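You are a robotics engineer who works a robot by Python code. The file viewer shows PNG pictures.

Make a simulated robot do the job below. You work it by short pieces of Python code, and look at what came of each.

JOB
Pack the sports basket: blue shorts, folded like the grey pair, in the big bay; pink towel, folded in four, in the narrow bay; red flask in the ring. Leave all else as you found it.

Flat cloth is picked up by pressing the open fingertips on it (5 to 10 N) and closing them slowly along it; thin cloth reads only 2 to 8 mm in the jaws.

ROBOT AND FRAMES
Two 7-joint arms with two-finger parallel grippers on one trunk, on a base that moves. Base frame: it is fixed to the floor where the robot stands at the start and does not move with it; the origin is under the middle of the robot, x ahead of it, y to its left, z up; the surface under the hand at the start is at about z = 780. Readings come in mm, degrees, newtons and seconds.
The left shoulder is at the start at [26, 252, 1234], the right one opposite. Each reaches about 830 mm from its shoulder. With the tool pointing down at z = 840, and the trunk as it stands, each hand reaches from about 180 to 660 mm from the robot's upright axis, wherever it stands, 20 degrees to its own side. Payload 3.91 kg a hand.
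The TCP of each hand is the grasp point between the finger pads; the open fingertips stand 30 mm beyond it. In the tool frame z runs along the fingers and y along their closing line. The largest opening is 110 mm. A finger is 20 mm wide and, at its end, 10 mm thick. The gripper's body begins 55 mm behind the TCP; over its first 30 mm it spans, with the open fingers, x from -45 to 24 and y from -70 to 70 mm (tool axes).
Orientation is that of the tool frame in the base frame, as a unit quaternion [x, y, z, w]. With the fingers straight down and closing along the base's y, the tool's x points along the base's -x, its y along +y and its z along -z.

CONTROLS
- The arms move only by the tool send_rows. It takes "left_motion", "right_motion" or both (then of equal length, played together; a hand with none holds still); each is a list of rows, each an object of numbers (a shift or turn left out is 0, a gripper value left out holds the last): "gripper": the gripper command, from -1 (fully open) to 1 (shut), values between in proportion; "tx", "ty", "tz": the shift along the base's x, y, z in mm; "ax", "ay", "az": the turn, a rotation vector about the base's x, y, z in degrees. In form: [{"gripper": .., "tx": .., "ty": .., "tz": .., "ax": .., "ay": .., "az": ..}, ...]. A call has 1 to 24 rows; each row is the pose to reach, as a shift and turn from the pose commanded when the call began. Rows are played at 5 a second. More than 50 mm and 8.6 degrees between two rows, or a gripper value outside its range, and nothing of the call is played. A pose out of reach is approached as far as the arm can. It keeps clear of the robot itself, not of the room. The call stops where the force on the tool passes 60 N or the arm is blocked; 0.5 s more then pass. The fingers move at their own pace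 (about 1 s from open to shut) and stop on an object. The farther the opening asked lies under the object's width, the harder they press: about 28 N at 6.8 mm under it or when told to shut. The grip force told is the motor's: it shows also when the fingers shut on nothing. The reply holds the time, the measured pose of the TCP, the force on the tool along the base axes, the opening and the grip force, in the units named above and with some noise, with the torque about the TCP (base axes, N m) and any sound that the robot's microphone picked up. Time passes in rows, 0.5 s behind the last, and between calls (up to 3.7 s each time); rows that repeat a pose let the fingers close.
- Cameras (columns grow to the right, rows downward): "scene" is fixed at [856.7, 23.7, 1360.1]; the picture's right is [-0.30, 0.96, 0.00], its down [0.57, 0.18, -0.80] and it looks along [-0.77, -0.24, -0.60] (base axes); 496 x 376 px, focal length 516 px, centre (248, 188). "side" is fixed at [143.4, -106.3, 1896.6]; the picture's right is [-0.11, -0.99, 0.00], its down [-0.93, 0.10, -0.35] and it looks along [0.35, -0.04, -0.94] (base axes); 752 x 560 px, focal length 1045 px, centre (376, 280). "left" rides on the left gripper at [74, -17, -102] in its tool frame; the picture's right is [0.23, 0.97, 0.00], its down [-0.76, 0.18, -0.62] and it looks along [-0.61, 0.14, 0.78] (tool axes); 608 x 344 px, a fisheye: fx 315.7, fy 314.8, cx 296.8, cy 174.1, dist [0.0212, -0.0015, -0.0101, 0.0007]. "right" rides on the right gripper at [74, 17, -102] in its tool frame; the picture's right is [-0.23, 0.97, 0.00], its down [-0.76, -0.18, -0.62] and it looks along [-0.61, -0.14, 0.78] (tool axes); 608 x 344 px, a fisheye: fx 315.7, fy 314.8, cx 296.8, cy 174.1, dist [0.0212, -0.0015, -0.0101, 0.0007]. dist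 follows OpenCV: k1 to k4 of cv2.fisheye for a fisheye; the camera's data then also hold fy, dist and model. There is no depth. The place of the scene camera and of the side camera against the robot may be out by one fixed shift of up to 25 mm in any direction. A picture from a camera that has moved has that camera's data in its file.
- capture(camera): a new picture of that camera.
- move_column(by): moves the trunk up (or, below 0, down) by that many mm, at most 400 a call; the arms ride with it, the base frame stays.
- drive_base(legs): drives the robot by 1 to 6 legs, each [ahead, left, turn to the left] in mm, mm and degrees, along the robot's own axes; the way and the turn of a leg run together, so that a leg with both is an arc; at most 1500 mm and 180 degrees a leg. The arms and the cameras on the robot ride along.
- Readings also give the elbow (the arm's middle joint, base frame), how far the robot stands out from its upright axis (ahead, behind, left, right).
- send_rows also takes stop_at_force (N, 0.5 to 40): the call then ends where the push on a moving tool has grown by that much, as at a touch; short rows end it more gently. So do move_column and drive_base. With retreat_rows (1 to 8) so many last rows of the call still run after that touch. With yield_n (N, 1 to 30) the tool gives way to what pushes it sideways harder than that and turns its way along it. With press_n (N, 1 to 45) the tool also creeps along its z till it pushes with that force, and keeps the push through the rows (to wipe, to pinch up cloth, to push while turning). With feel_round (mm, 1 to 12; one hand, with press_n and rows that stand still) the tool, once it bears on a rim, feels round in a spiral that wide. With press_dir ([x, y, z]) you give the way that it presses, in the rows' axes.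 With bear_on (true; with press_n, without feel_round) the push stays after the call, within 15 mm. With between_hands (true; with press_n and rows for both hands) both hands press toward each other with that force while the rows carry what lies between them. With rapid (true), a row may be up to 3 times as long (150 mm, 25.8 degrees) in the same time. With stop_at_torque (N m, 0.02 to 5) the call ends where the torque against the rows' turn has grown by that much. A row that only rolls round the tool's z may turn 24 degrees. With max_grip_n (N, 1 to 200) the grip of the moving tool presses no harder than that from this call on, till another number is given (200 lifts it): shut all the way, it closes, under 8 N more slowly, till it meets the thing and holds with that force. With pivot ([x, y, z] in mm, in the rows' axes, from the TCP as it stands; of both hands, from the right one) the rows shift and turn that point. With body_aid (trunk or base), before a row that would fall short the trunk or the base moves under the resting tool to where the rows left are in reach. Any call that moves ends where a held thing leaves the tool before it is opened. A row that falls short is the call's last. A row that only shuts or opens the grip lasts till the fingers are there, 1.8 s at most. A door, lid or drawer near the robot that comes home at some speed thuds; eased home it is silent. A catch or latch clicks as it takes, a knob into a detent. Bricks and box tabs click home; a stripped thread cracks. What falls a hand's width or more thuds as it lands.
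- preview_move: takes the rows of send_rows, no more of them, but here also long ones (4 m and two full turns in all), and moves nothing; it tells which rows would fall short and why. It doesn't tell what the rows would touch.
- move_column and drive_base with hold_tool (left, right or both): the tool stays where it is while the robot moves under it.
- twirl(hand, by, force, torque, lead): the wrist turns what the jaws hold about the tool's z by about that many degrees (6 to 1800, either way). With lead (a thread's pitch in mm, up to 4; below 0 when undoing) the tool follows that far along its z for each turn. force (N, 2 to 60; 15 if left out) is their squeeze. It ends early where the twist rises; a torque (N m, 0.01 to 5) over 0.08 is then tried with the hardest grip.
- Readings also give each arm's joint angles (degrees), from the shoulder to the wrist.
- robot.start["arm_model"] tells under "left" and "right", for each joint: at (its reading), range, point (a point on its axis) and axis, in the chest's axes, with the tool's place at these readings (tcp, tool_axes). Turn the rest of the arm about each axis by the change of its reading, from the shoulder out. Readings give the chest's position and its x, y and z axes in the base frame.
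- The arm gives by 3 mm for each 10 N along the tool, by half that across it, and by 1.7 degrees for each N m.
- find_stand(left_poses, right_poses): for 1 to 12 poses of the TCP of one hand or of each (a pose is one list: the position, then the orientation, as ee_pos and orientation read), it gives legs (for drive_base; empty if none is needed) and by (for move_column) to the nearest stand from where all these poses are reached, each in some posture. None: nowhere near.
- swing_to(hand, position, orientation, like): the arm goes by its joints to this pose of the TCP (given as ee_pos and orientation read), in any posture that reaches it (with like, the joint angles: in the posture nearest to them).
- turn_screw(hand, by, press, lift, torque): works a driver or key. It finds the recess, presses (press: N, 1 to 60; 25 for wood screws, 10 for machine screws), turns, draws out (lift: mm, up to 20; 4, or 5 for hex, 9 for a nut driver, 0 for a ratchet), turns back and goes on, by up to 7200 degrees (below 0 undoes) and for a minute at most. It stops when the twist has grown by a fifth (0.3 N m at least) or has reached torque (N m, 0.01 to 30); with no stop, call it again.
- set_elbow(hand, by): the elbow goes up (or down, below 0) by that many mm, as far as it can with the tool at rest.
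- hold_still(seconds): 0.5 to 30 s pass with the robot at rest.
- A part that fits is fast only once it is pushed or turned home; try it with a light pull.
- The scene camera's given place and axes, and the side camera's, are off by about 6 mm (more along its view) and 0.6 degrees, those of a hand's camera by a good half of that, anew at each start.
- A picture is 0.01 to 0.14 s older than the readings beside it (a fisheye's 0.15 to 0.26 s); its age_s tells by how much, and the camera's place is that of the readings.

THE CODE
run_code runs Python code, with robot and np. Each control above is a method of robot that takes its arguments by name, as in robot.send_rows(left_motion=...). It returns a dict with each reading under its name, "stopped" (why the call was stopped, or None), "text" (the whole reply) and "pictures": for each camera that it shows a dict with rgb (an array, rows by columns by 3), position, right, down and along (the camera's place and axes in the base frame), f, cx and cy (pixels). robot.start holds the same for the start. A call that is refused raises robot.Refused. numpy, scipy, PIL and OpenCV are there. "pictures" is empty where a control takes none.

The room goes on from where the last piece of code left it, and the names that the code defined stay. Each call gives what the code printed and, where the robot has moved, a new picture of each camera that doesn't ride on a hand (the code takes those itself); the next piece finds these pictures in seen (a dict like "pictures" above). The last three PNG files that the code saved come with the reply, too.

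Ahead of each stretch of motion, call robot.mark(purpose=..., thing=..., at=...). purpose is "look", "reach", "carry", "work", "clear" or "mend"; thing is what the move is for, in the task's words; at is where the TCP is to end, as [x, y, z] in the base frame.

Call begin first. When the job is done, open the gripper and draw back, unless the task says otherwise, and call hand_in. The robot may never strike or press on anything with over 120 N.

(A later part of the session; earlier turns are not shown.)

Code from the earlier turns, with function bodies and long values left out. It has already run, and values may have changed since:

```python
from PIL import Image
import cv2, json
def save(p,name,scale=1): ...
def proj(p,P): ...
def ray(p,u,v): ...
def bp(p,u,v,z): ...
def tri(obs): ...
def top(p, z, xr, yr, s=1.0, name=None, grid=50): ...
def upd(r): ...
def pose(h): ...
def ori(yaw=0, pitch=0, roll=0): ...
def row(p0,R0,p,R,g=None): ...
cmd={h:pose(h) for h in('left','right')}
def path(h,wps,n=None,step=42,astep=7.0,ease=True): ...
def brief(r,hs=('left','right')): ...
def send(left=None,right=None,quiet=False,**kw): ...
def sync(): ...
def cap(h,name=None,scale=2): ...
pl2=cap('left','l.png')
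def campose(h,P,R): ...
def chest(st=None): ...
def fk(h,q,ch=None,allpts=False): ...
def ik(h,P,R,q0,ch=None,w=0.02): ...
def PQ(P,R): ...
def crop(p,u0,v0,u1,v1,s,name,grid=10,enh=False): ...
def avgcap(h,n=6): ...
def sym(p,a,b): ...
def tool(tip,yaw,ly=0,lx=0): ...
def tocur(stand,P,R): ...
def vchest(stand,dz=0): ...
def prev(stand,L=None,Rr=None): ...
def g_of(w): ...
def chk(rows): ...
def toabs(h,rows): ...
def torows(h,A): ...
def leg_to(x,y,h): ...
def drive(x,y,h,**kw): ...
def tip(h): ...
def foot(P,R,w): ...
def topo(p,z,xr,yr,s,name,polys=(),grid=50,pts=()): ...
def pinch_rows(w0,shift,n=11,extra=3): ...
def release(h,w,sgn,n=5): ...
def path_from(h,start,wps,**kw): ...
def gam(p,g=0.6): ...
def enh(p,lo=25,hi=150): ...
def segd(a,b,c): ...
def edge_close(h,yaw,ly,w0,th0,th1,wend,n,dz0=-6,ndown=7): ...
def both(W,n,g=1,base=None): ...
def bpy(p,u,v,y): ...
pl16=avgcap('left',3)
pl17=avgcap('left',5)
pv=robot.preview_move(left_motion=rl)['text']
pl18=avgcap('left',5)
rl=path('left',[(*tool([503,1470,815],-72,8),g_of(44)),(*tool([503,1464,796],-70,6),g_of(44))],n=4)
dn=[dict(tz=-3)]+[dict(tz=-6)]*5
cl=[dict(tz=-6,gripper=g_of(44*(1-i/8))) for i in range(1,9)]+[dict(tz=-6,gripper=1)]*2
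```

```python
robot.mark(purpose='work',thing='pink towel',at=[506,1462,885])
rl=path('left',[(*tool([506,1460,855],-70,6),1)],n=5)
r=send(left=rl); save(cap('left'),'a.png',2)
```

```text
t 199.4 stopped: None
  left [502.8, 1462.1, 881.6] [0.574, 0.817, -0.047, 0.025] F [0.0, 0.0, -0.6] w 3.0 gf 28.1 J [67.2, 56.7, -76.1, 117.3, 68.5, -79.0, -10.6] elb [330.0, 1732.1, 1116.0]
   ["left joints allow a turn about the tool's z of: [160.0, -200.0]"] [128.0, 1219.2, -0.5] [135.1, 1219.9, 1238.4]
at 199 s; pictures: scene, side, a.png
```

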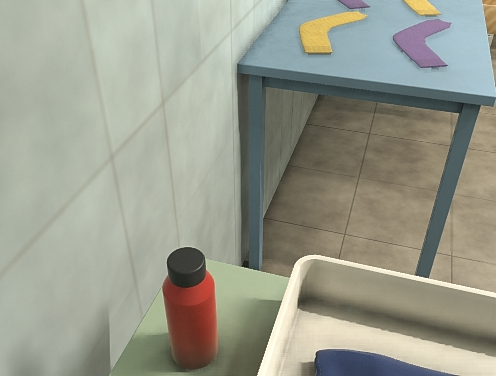

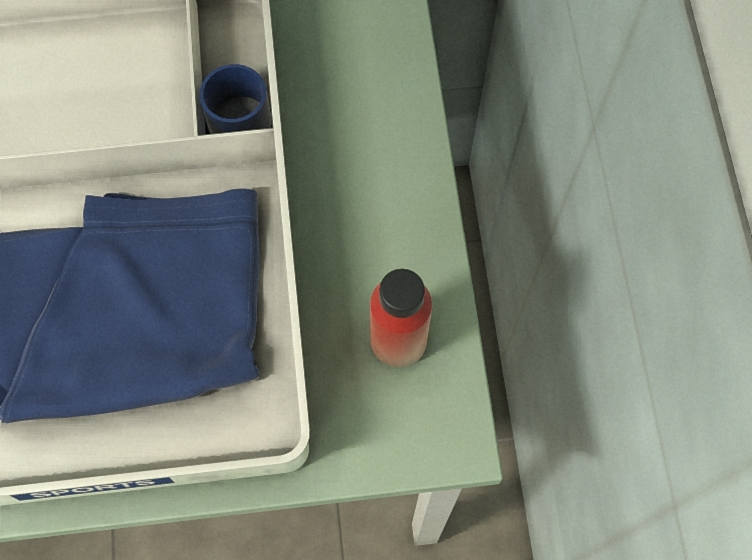

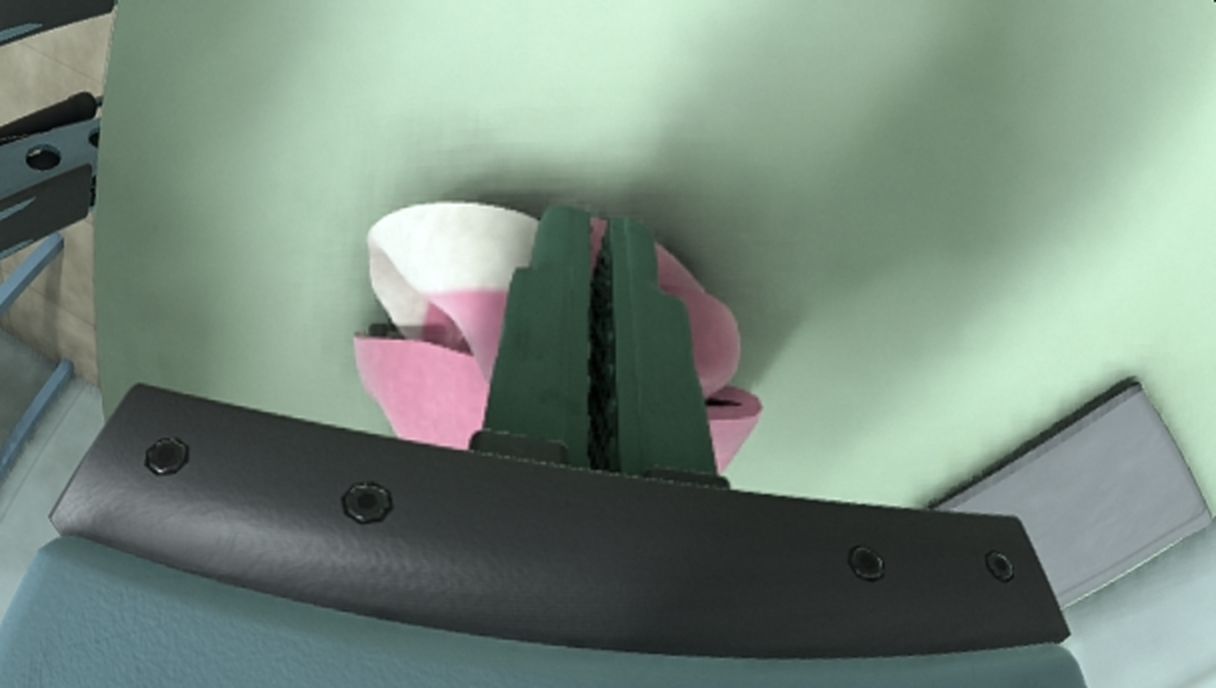

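```python
rl=path('left',[(*tool([515,1420,1000],-80,15),1),(*tool([535,1330,1200],-90,38),1),(*tool([540,1300,1345],-90,55),1)],n=20)
rr=path('right',[(*tool([540,920,1080],90,-42),g_of(100))],n=20)
pv=robot.preview_move(left_motion=rl,right_motion=rr)['text']; print(pv,chk(rl),chk(rr))
if 'every row' in pv:
    robot.mark(purpose='work',thing='pink towel',at=[540,1325,1362])
    r=send(left=rl,right=rr)
    pr19=avgcap('right',3); pl19=cap('left')
    def rot180(p,name,s=2):
        Image.fromarray(np.asarray(p['rgb'])[::-1,::-1].astype(np.uint8)).resize((608*s,344*s),Image.LANCZOS).save(name)
    save(pr19,'a.png',2); save(pl19,'b.png',2)
```

```text
every row is in reach (20, np.float64(27.6), np.float64(3.3)) (20, np.float64(10.0), np.float64(2.3))
t 203.9 stopped: None
  left [539.7, 1324.1, 1362.3] [0.627, 0.627, -0.327, 0.327] F [0.2, -0.1, -1.2] w 2.6 gf 28.2 J [102.2, 39.0, -42.4, 101.9, 119.1, -83.1, -15.8] elb [431.1, 1663.1, 1247.9]
  right [540.0, 899.4, 1102.7] [0.662, -0.659, -0.254, -0.252] F [1.6, 3.6, -1.1] w 100.3 gf 0.0 J [76.0, 73.9, -55.0, 105.8, 121.7, -79.3, -61.9] elb [260.0, 654.2, 1194.0]
   ["left joints allow a turn about the tool's z of: [160.0, -220.0]", "right joints allow a turn about the tool's z of: [240.0, -110.0]"] [128.0, 1219.2, -0.5] [135.4, 1219.9, 1238.0]
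at 206 s; pictures: scene, side, a.png, b.png
```

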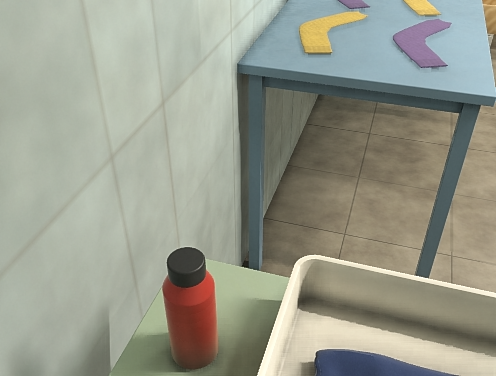

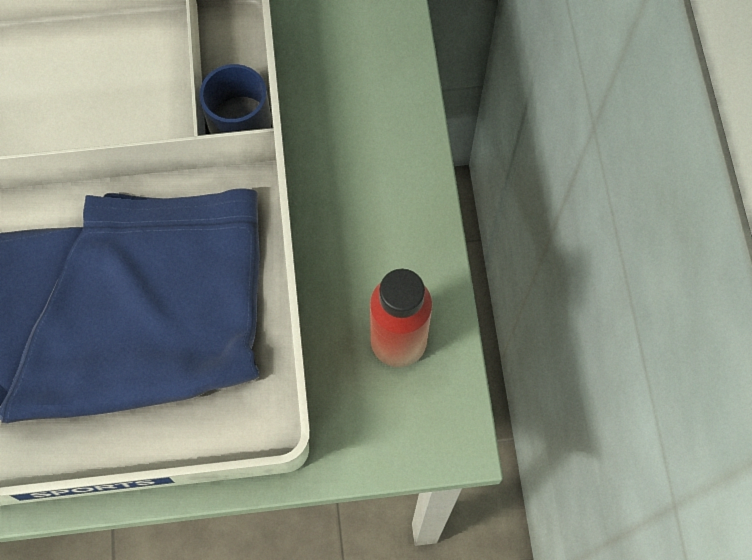

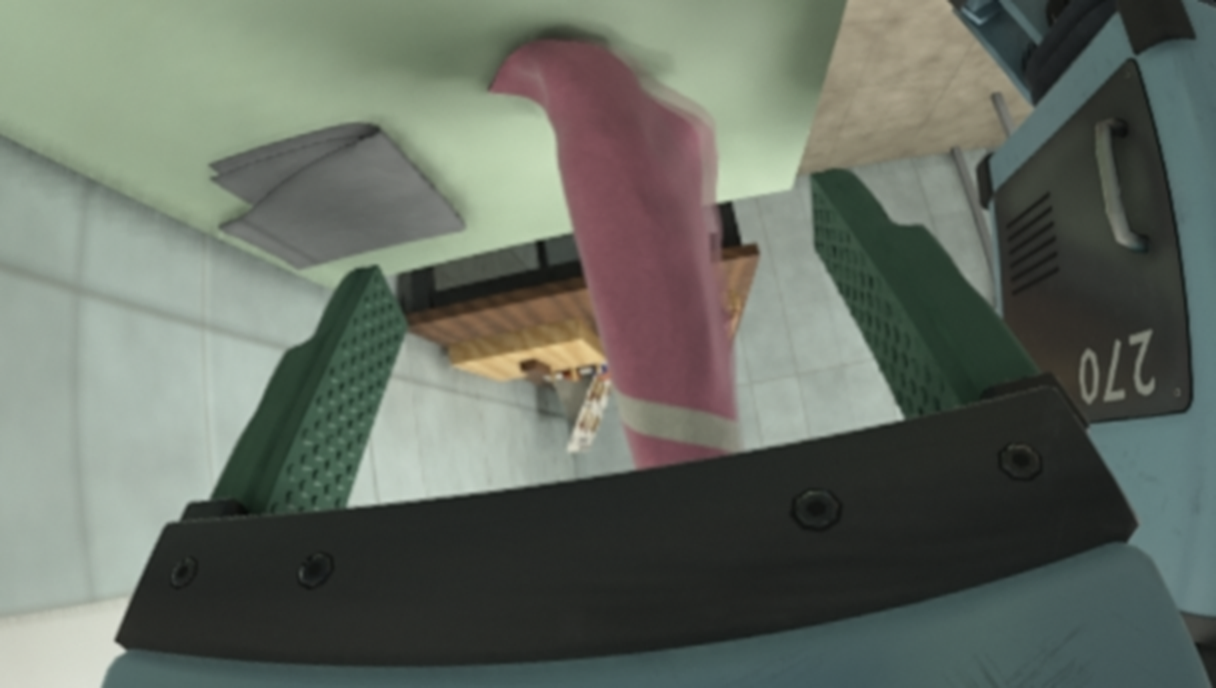

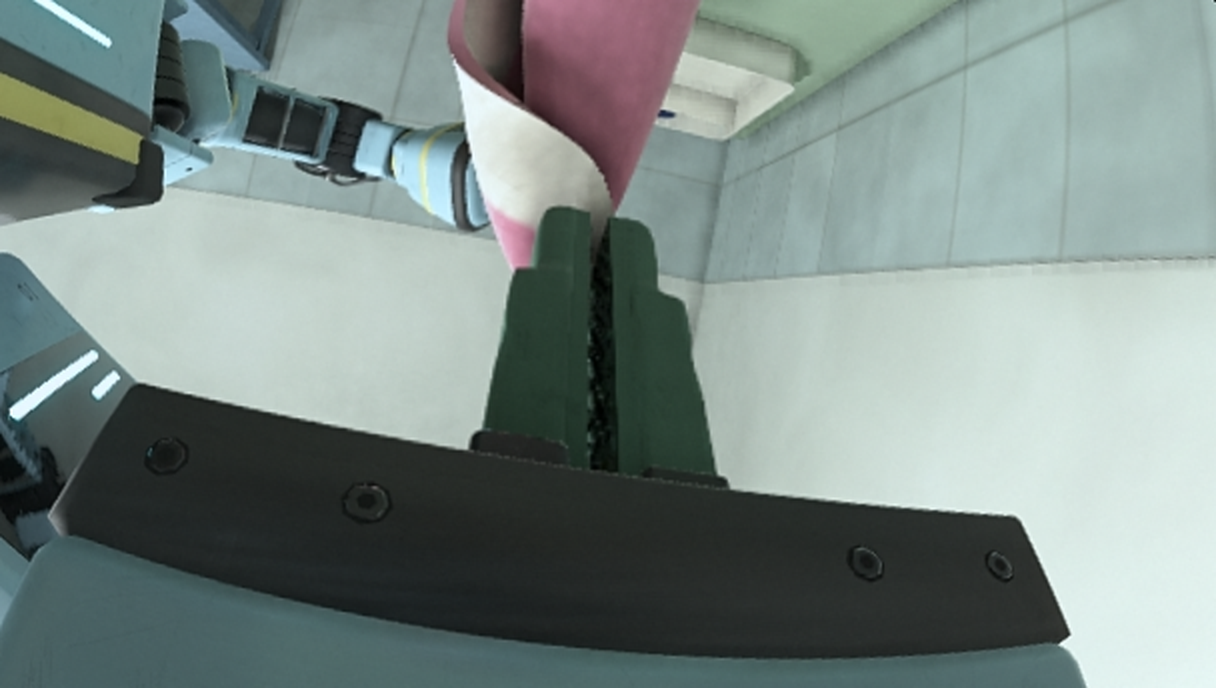

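```python
def view(p,target,fov=60,size=(700,900),name=None,up=(0,0,1)):
    o=np.asarray(p['position'],float); a=np.asarray(target,float)-o; a/=np.linalg.norm(a)
    rt=np.cross(a,up); rt/=np.linalg.norm(rt); dn=np.cross(a,rt)
    f=size[1]/2/np.tan(np.radians(fov/2))
    U,V=np.meshgrid(np.arange(size[0])-size[0]/2,np.arange(size[1])-size[1]/2)
    D=a*f+U[...,None]*rt+V[...,None]*dn
    uv=proj(p,o+D).astype(np.float32)
    im=cv2.remap(np.asarray(p['rgb']).astype(np.uint8),uv[...,0],uv[...,1],cv2.INTER_CUBIC)
    q=dict(position=o,right=rt,down=dn,along=a,f=f,cx=size[0]/2,cy=size[1]/2,rgb=im.copy())
    if name:
        im=np.ascontiguousarray(im)
        for u in range(0,size[0],50):
            cv2.line(im,(u,0),(u,6),(255,255,0),1); cv2.putText(im,str(u),(u+2,16),cv2.FONT_HERSHEY_SIMPLEX,0.35,(255,255,0),1)
        for v in range(50,size[1],50):
            cv2.line(im,(0,v),(6,v),(255,255,0),1); cv2.putText(im,str(v),(8,v+4),cv2.FONT_HERSHEY_SIMPLEX,0.35,(255,255,0),1)
        Image.fromarray(im).save(name)
    return q
pr19=avgcap('right',4); pl19=avgcap('left',3)
vr19=view(enh(pr19,0,200),[540,1300,960],55,(700,900),'a.png')
vl19=view(pl19,[540,1300,1290],70,(700,700),'b.png')
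print(pr19['position'],pl19['position'])
```

```text
[ 523.2  776.5 1129.2] [ 523.2 1450.5 1358.5]
at 208 s; pictures: a.png, b.png
```

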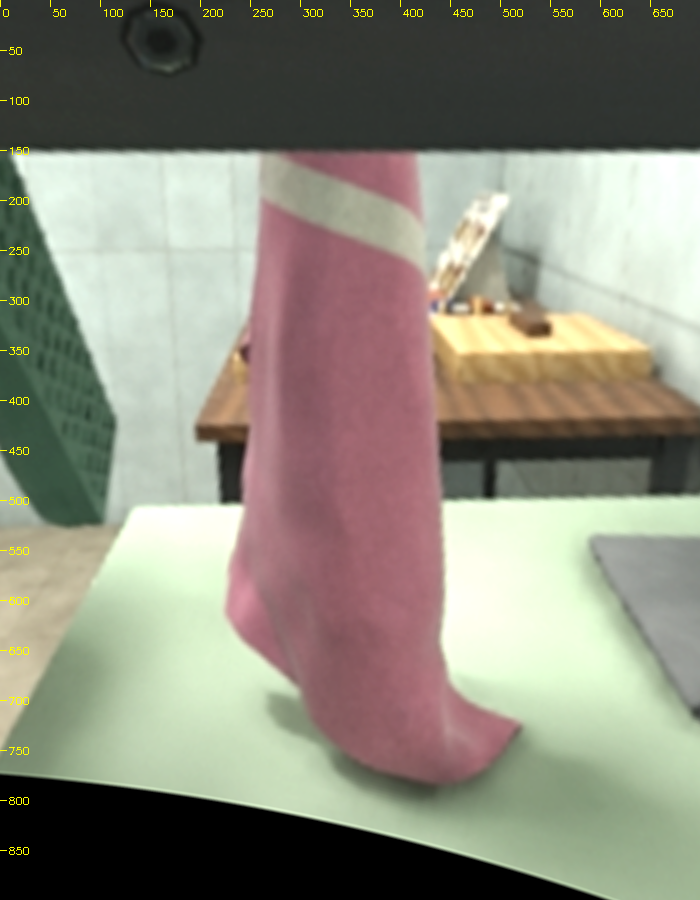

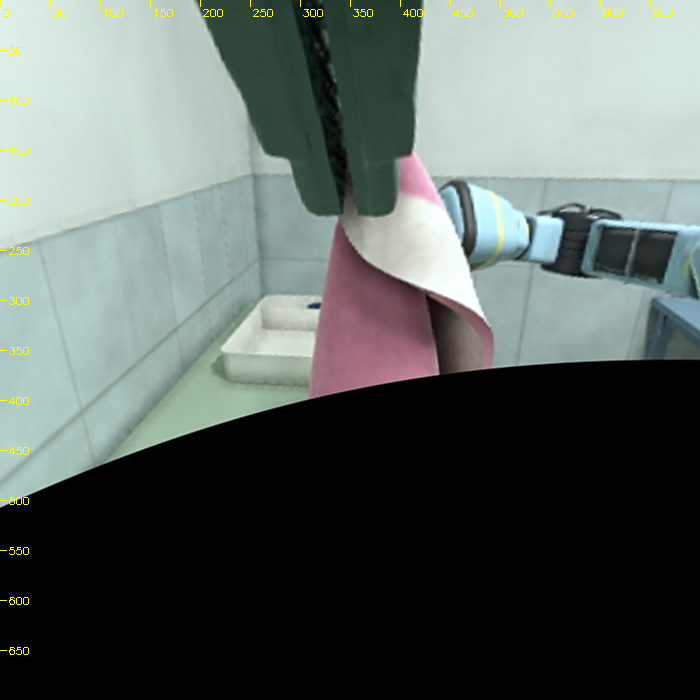

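```python
c0=bp(vr19,520,727,788); print(c0,bp(vr19,430,780,785),bpy(vr19,228,615,1320),bpy(vr19,262,180,1270),bpy(vr19,420,245,1270))
rr=path('right',[(*tool([615,1225,865],90,-25),g_of(50))],n=11)
pv=robot.preview_move(right_motion=rr)['text']; print(pv,chk(rr))
if 'every row' in pv:
    robot.mark(purpose='reach',thing='pink towel',at=[630,1290,815])
    r=send(right=rr)
    pr20=avgcap('right',3); save(pr20,'a.png',2); topo(pr20,788,(480,720),(1200,1440),3,'b.png',grid=20)
```

```text
[ 647.97314901 1248.09366717  788.        ] [ 584.40455372 1202.90069598  785.        ] [ 455.08237882 1320.          832.88121959] [ 491.18130574 1270.         1124.41478412] [ 578.18404516 1270.         1089.70637479]
every row is in reach (11, np.float64(40.4), np.float64(1.8))
t 210.9 stopped: None
  right [614.9, 1211.6, 892.2] [-0.689, 0.692, 0.152, 0.152] F [0.8, 2.4, -0.8] w 50.3 gf 0.0 J [76.6, 20.1, -79.3, 83.2, 77.6, -66.3, -32.1] elb [441.0, 878.1, 1089.9]
   ["right joints allow a turn about the tool's z of: [210.0, -140.0]"] [128.0, 1219.2, -0.5] [135.6, 1219.8, 1237.7]
at 212 s; pictures: scene, side, a.png, b.png
```

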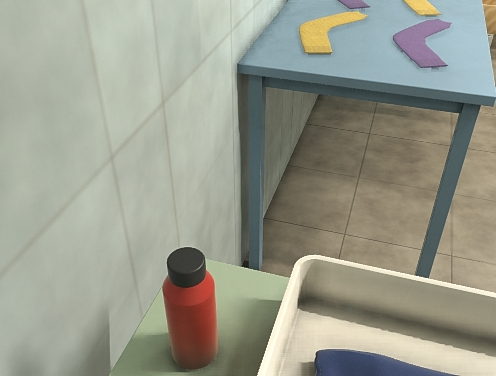

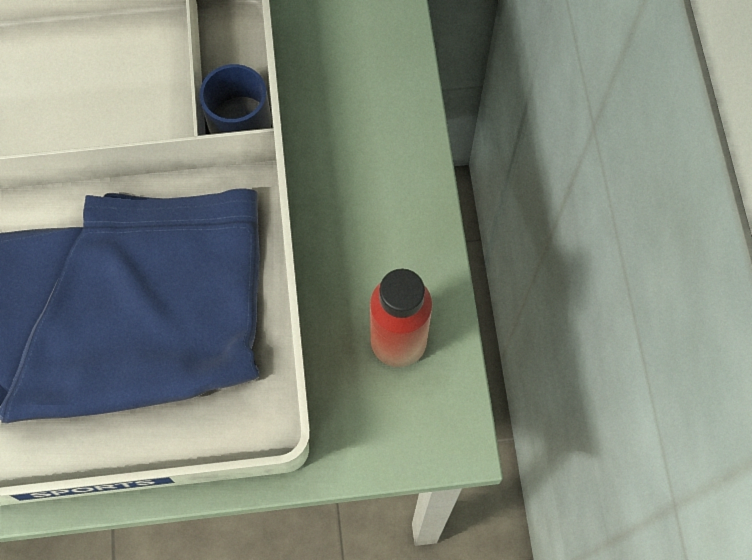

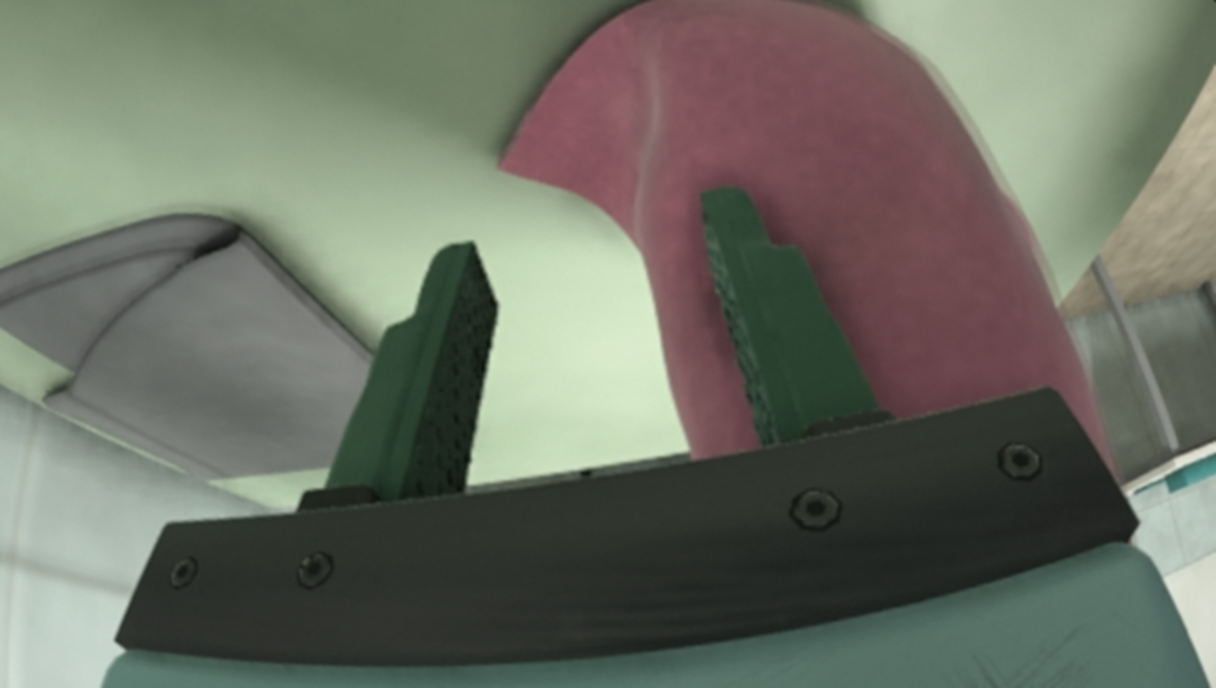

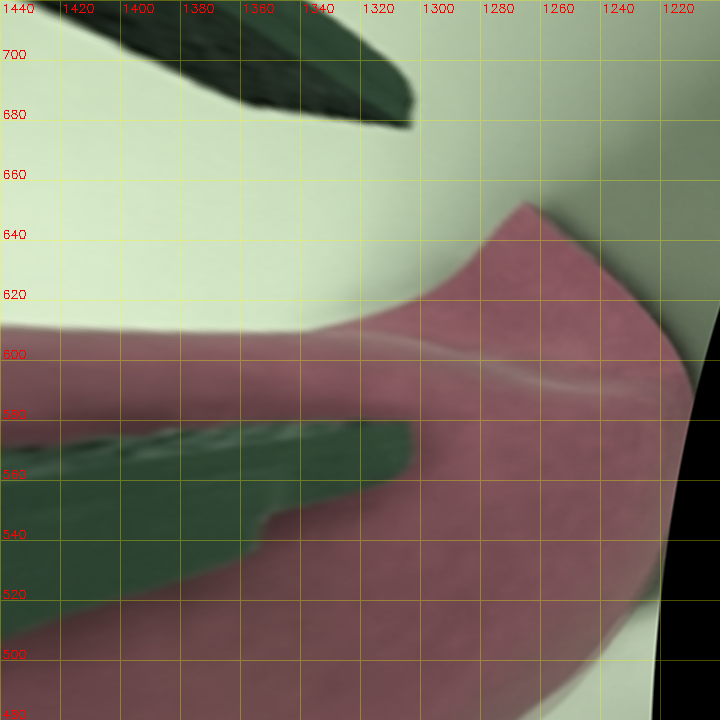

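```python
print(tri([(pr20,249,83),(vr19,520,727)]))
robot.mark(purpose='reach',thing='pink towel',at=[617,1255,816])
rr=path('right',[(*tool([624,1252,825],90,-14),g_of(44)),(*tool([618,1258,797],90,-9),g_of(44))],n=6)
r=send(right=rr); save(cap('right'),'b.png',2)
dn=[dict(tz=-3)]+[dict(tz=-6)]*5
cl=[dict(tz=-6,gripper=g_of(44*(1-i/8))) for i in range(1,9)]+[dict(tz=-6,gripper=1)]*2
r=send(right=dn+cl,press_n=6,press_dir=[0,0,-1]); print(tip('right'))
save(cap('right'),'a.png',2)
```

```text
(array([ 663.1967441 , 1301.23890528,  749.86820764]), [[1.2, -0.6], [1.6, -0.4]])
t 214.2 stopped: None
  right [618.4, 1253.2, 826.3] [-0.704, 0.706, 0.054, 0.056] F [0.3, 1.3, -0.2] w 44.4 gf 0.0 J [77.7, 3.7, -88.8, 64.0, 70.8, -70.6, -29.2] elb [452.9, 974.1, 1086.7]
   ["right joints allow a turn about the tool's z of: [220.0, -140.0]"] [128.0, 1219.2, -0.5] [135.2, 1219.9, 1238.2]
t 218.3 stopped: None
  right [617.7, 1254.1, 817.7] [0.707, -0.703, -0.055, -0.053] F [-0.1, 1.4, 4.5] w 0.0 gf 22.2 J [76.9, 2.9, -88.7, 62.1, 70.6, -70.1, -30.6] elb [451.0, 977.9, 1082.8]
   ["right joints allow a turn about the tool's z of: [220.0, -140.0]"] [128.0, 1219.2, -0.5] [134.8, 1219.9, 1238.2]
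[ 617.60242946 1258.66865341  788.05007781]
at 219 s; pictures: scene, side, b.png, a.png
```

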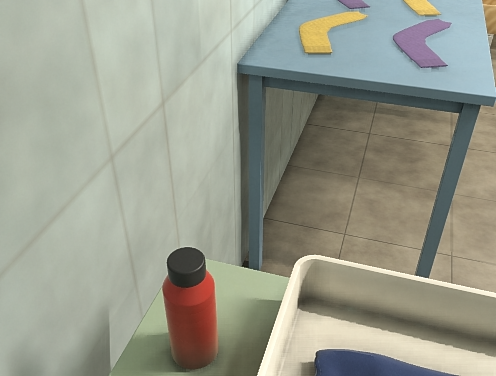

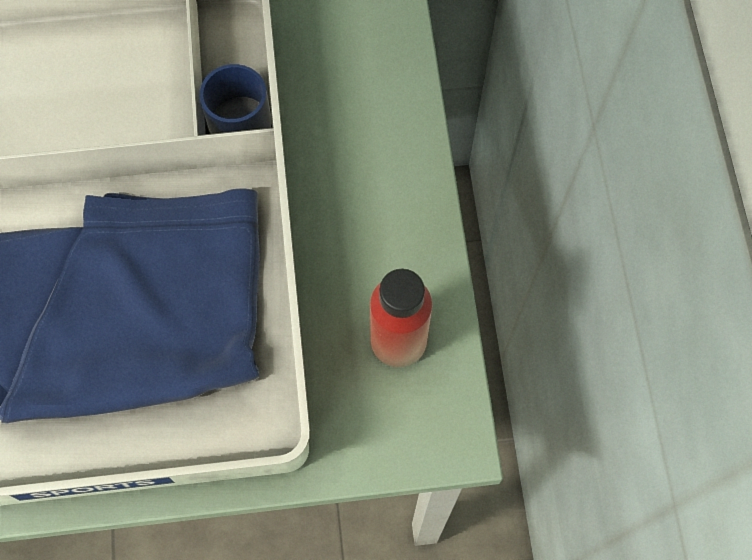

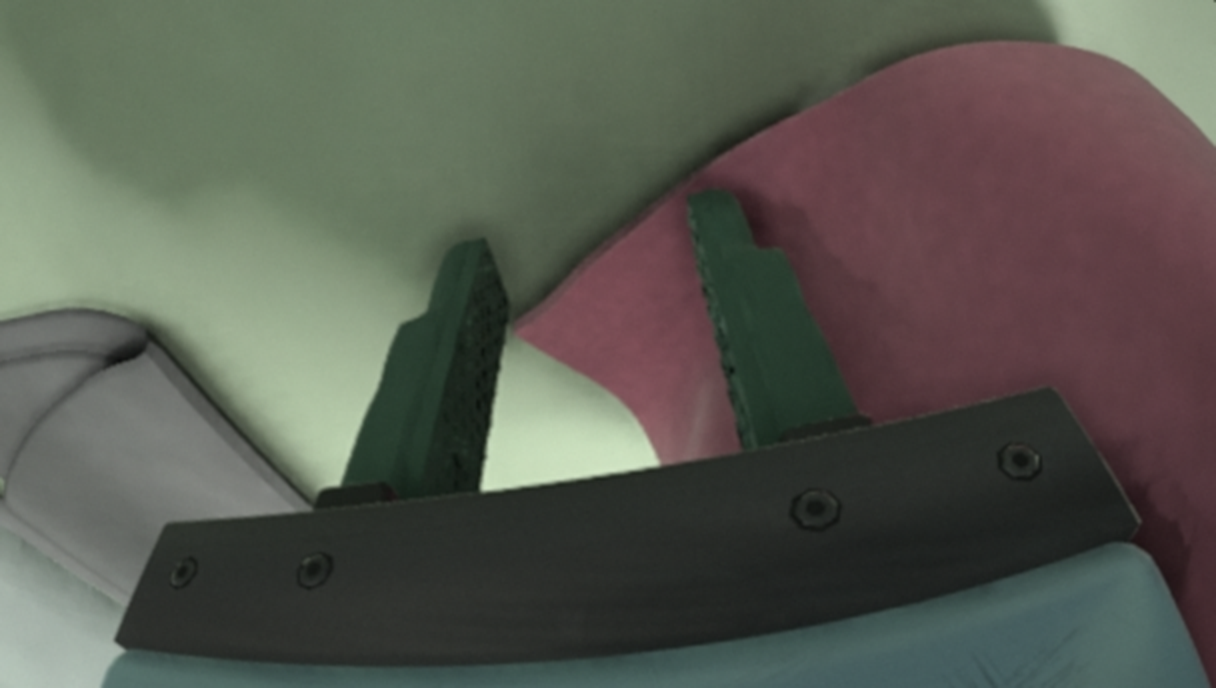

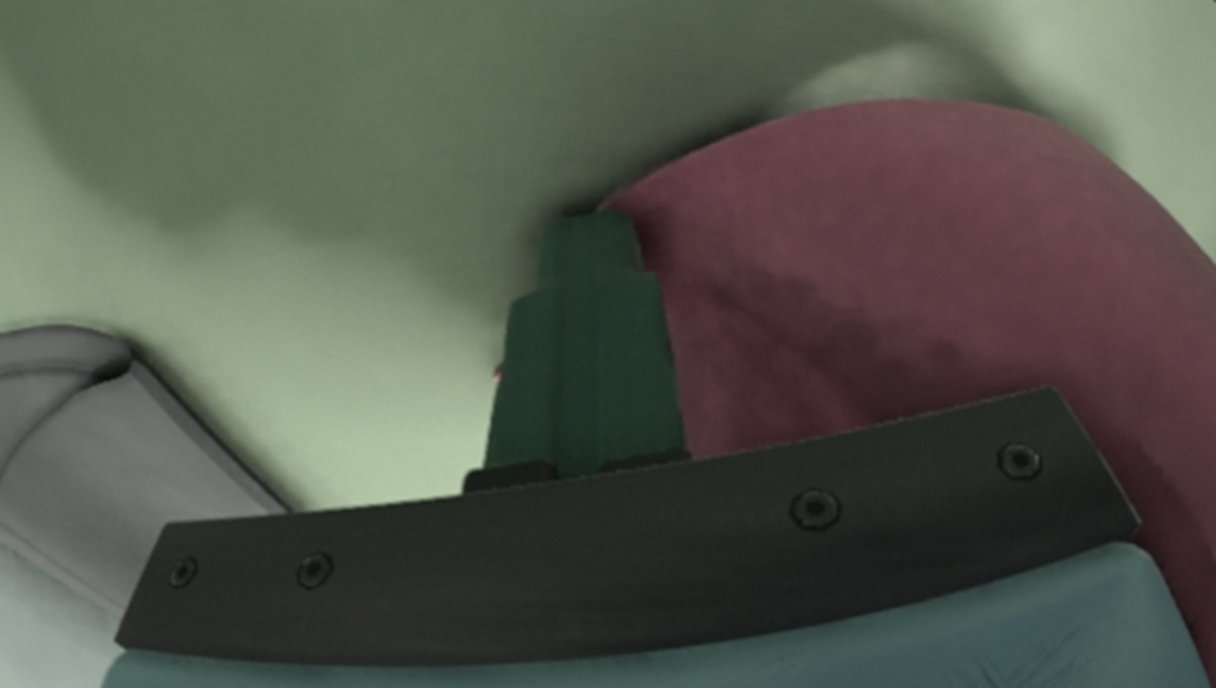

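```python
robot.mark(purpose='mend',thing='pink towel',at=[600,1190,930])
AL=toabs('left',path('left',[(*tool([520,1410,1260],-90,45),1),(*tool([500,1530,1115],-90,25),1)],n=13))
AR=[(*cmd['right'],1)]*8+toabs('right',path('right',[(*tool([618,1252,815],90,-9),g_of(20)),(*tool([580,1215,900],90,-14),g_of(50))],n=7))
AL+=[AL[-1]]*2
rl=torows('left',AL); rr=torows('right',AR)
pv=robot.preview_move(left_motion=rl,right_motion=rr)['text']; print(pv,chk(rl),chk(rr))
if 'every row' in pv:
    r=send(left=rl,right=rr)
    pr21=avgcap('right',3); pl21=avgcap('left',3); save(enh(pr21,0,200),'a.png',2); save(pl21,'b.png',2); topo(enh(pr21,0,200),788,(380,760),(1180,1580),2.2,'c.png',grid=50)
```

```text
every row is in reach (15, np.float64(27.8), np.float64(3.1)) (15, np.float64(24.1), np.float64(1.2))
t 222.4 stopped: None
  left [500.1, 1542.9, 1141.7] [0.69, 0.69, -0.158, 0.152] F [0.1, 0.1, -0.6] w 2.6 gf 27.9 J [76.9, 75.3, -44.5, 117.3, 112.3, -93.4, -45.5] elb [263.0, 1788.1, 1206.0]
  right [580.3, 1207.1, 926.8] [-0.7, 0.704, 0.085, 0.09] F [0.2, 1.9, -0.6] w 50.3 gf 0.1 J [82.4, 20.2, -83.2, 93.2, 74.2, -76.7, -18.8] elb [453.0, 878.0, 1120.0]
   ["left joints allow a turn about the tool's z of: [130.0, -220.0]", "right joints allow a turn about the tool's z of: [220.0, -150.0]"] [128.0, 1219.2, -0.5] [135.1, 1220.1, 1238.4]
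at 225 s; pictures: scene, side, a.png, b.png, c.png
```

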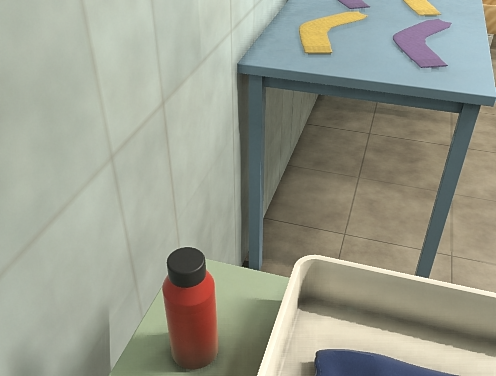

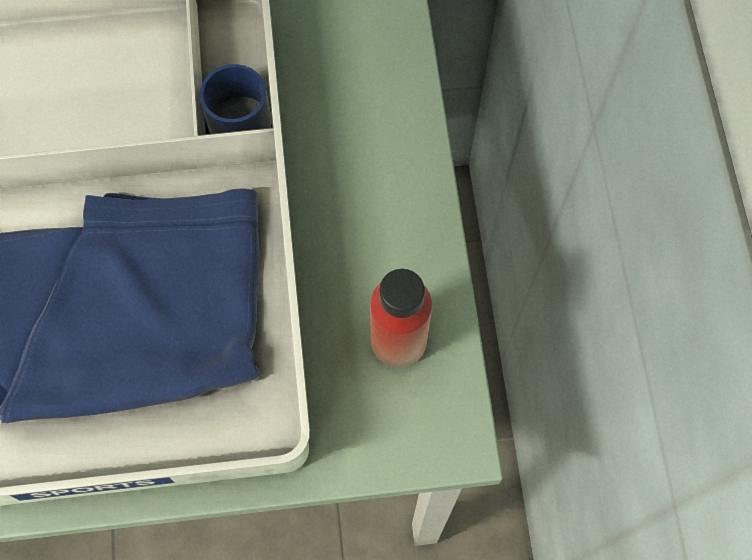

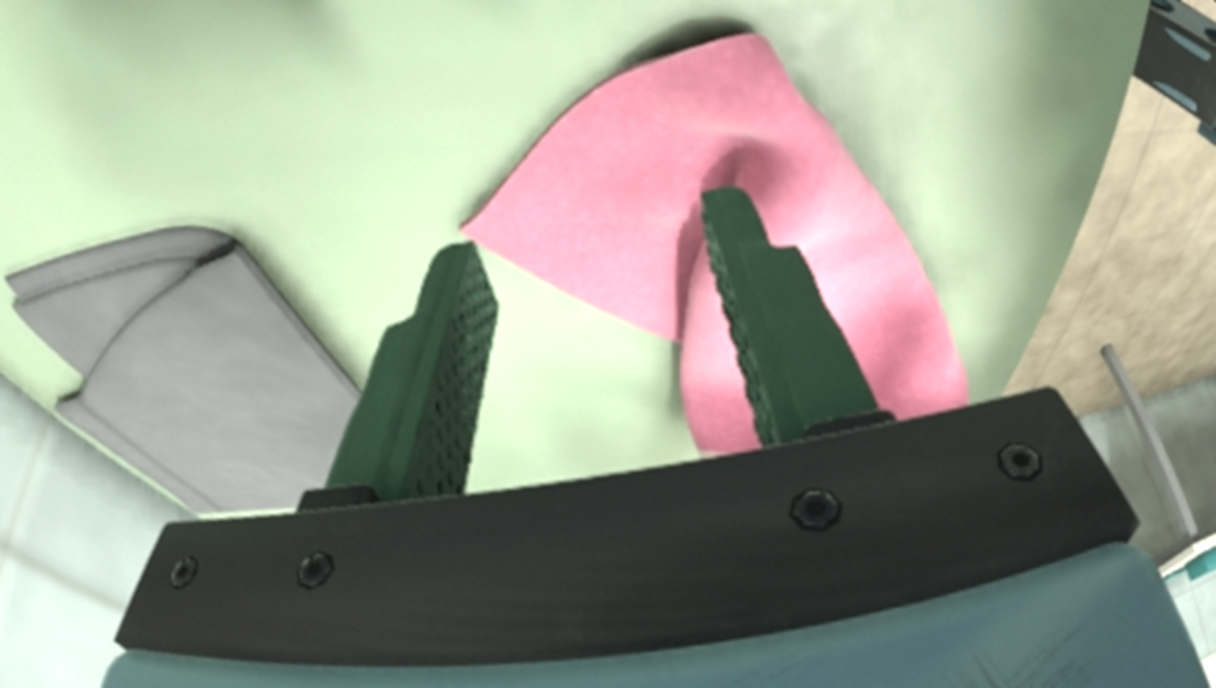

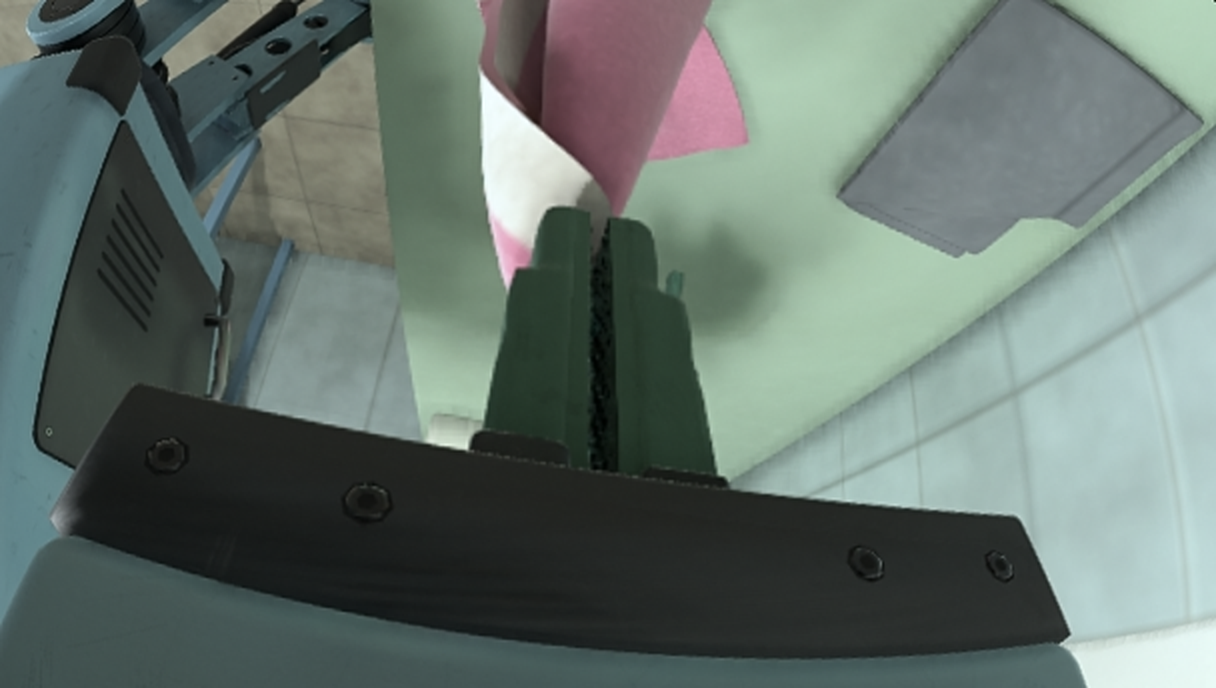

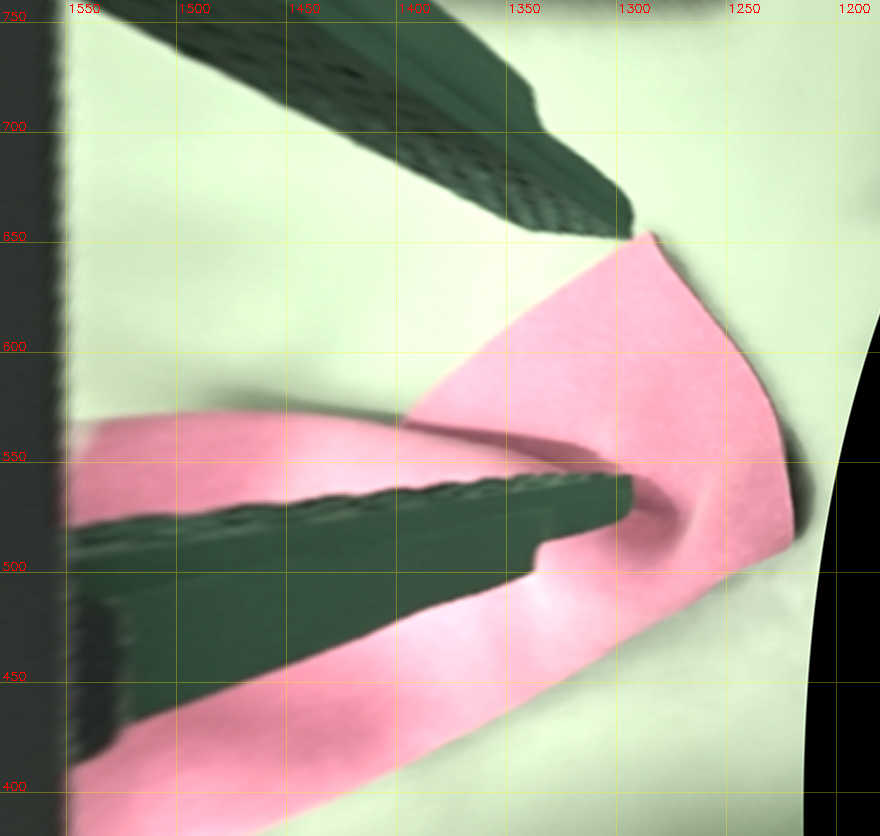

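```python
print(tri([(pr21,231,115),(pl21,374,71)]))
def pinch(h,w0,F=6.5,shift=(0,0,0),dz=-6,nd=6):
    n=int(np.ceil(w0/5.5))
    dn=[dict(tz=dz/2)]+[dict(tz=dz)]*(nd-1)
    cl=[dict(tx=shift[0]*i/n,ty=shift[1]*i/n,tz=dz,gripper=g_of(w0*(1-i/n))) for i in range(1,n+1)]
    return dn+cl+[dict(cl[-1])]*2
robot.mark(purpose='reach',thing='pink towel',at=[606,1285,816])
rr=path('right',[(*tool([602,1275,835],85,-10),g_of(52)),(*tool([606,1290,796],83,-8),g_of(52))],n=6)
r=send(right=rr); p=cap('right'); topo(enh(p,0,200),786,(540,700),(1220,1380),4,'b.png',foot(*pose('right'),52),grid=20)
```

```text
(array([ 656.28956299, 1289.06845605,  784.24479048]), [[-1.0, 0.5], [-0.5, -0.3]])
t 226.5 stopped: None
  right [605.8, 1285.0, 822.9] [-0.66, 0.748, 0.052, 0.051] F [0.3, 1.3, -0.3] w 50.3 gf 0.0 J [76.1, -1.1, -87.8, 61.2, 67.7, -71.7, -20.1] elb [447.0, 1001.0, 1081.0]
   ["right joints allow a turn about the tool's z of: [210.0, -150.0]"] [128.0, 1219.2, -0.5] [135.0, 1219.9, 1238.4]
at 227 s; pictures: scene, side, b.png
```

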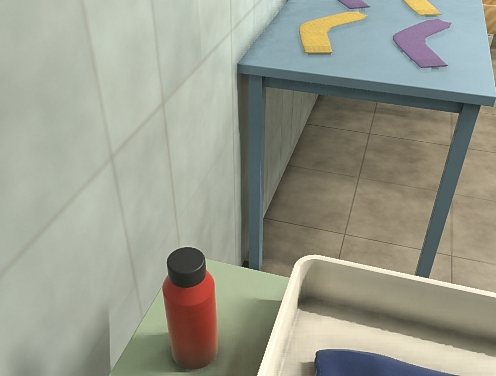

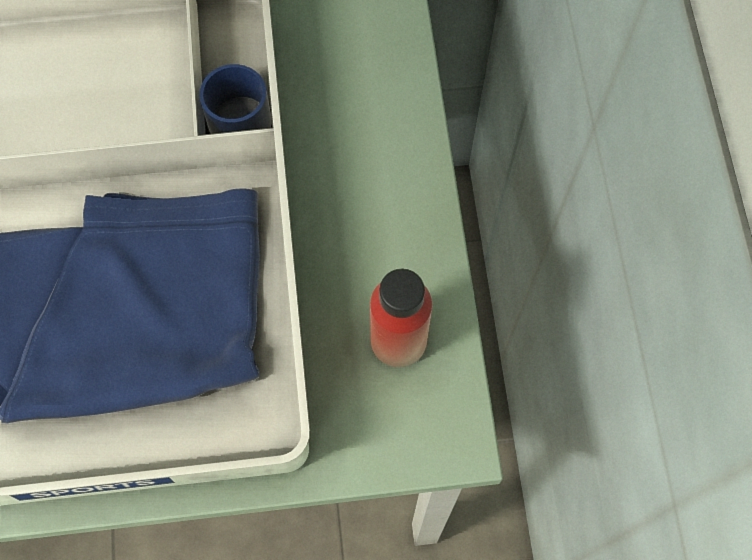

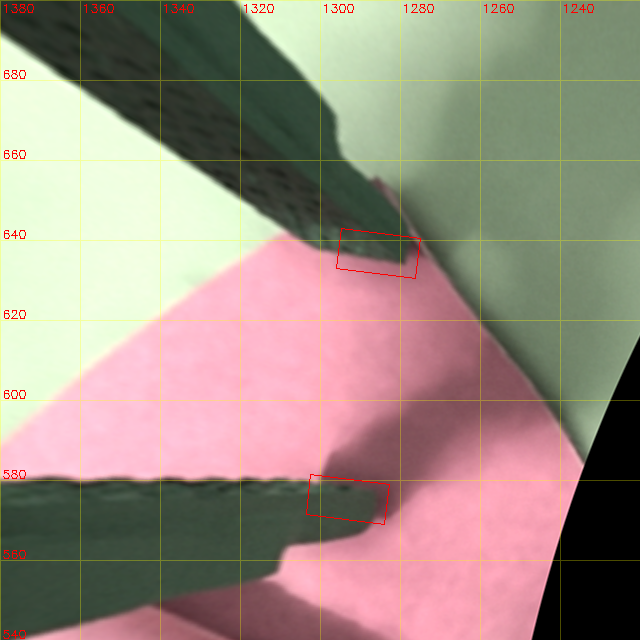

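```python
rows=pinch('right',50,dz=-4,nd=5)
for x in rows: x['ty']=x.get('ty',0)+3
r=send(right=rows,press_n=7,press_dir=[0,0,-1]); print(tip('right'))
save(enh(cap('right'),0,200),'a.png',2)
```

```text
t 236.5 stopped: None
  right [606.4, 1290.3, 817.9] [-0.659, 0.749, 0.051, 0.05] F [0.1, -0.5, 7.1] w 5.5 gf 5.9 J [75.5, -2.6, -87.5, 58.8, 67.2, -71.5, -20.8] elb [445.2, 1010.0, 1078.1]
   ["right joints allow a turn about the tool's z of: [210.0, -150.0]"] [128.0, 1219.2, -0.5] [134.6, 1219.7, 1238.4]
[ 606.63037177 1294.56730562  788.20594282]
at 237 s; pictures: scene, side, a.png
```

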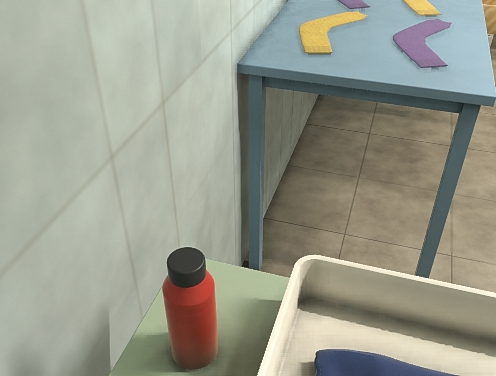

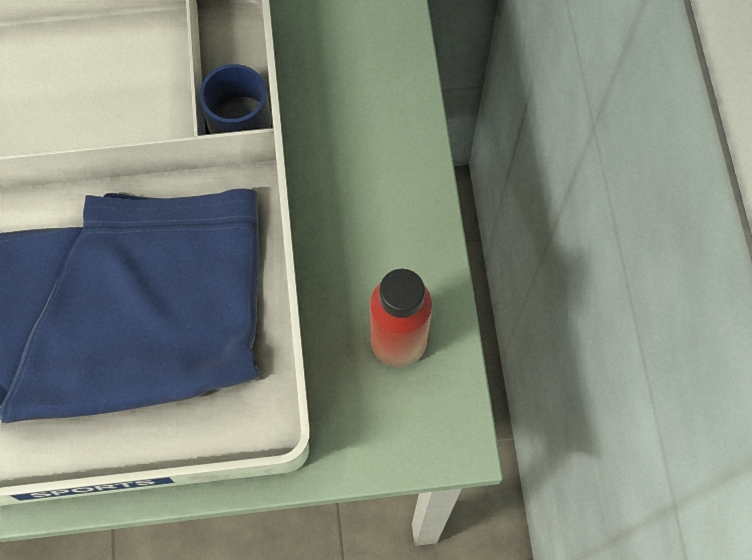

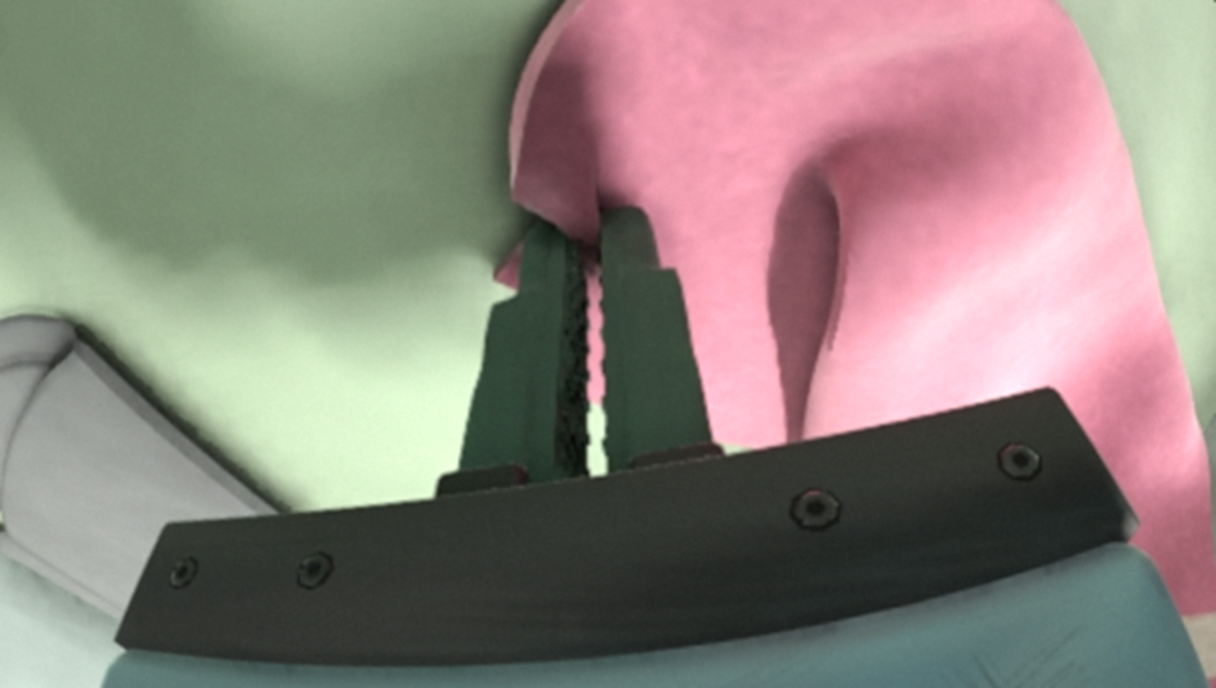

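```python
robot.mark(purpose='work',thing='pink towel',at=[480,1000,1200])
rr=path('right',[(*tool([590,1270,880],86,-10),1),(*tool([520,1120,1080],90,-15),1),(*tool([470,1010,1180],90,-18),1)],n=16)
rl=path('left',[(*tool([470,1495,1180],-90,20),1)],n=16)
pv=robot.preview_move(left_motion=rl,right_motion=rr)['text']; print(pv,chk(rl),chk(rr))
if 'every row' in pv:
    r=send(left=rl,right=rr)
    pr22=cap('right'); pl22=cap('left'); save(enh(pr22,0,220),'a.png',2); save(pl22,'b.png',2)
```

```text
every row is in reach (16, np.float64(5.6), np.float64(0.3)) (16, np.float64(36.6), np.float64(1.4))
t 240.1 stopped: None
  left [470.3, 1504.9, 1207.8] [0.696, 0.696, -0.127, 0.122] F [0.1, -0.3, -0.6] w 2.6 gf 27.9 J [88.9, 67.5, -41.8, 122.1, 116.2, -104.5, -28.4] elb [306.8, 1770.0, 1217.0]
  right [469.6, 1000.5, 1206.1] [-0.698, 0.699, 0.111, 0.109] F [0.6, 2.5, -1.0] w 5.2 gf 4.5 J [97.7, 56.3, -51.8, 124.1, 113.3, -102.0, -17.2] elb [355.1, 702.0, 1229.8]
   ["left joints allow a turn about the tool's z of: [140.0, -200.0]", "right joints allow a turn about the tool's z of: [190.0, -160.0]"] [128.0, 1219.2, -0.5] [135.4, 1220.1, 1238.3]
at 241 s; pictures: scene, side, a.png, b.png
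```

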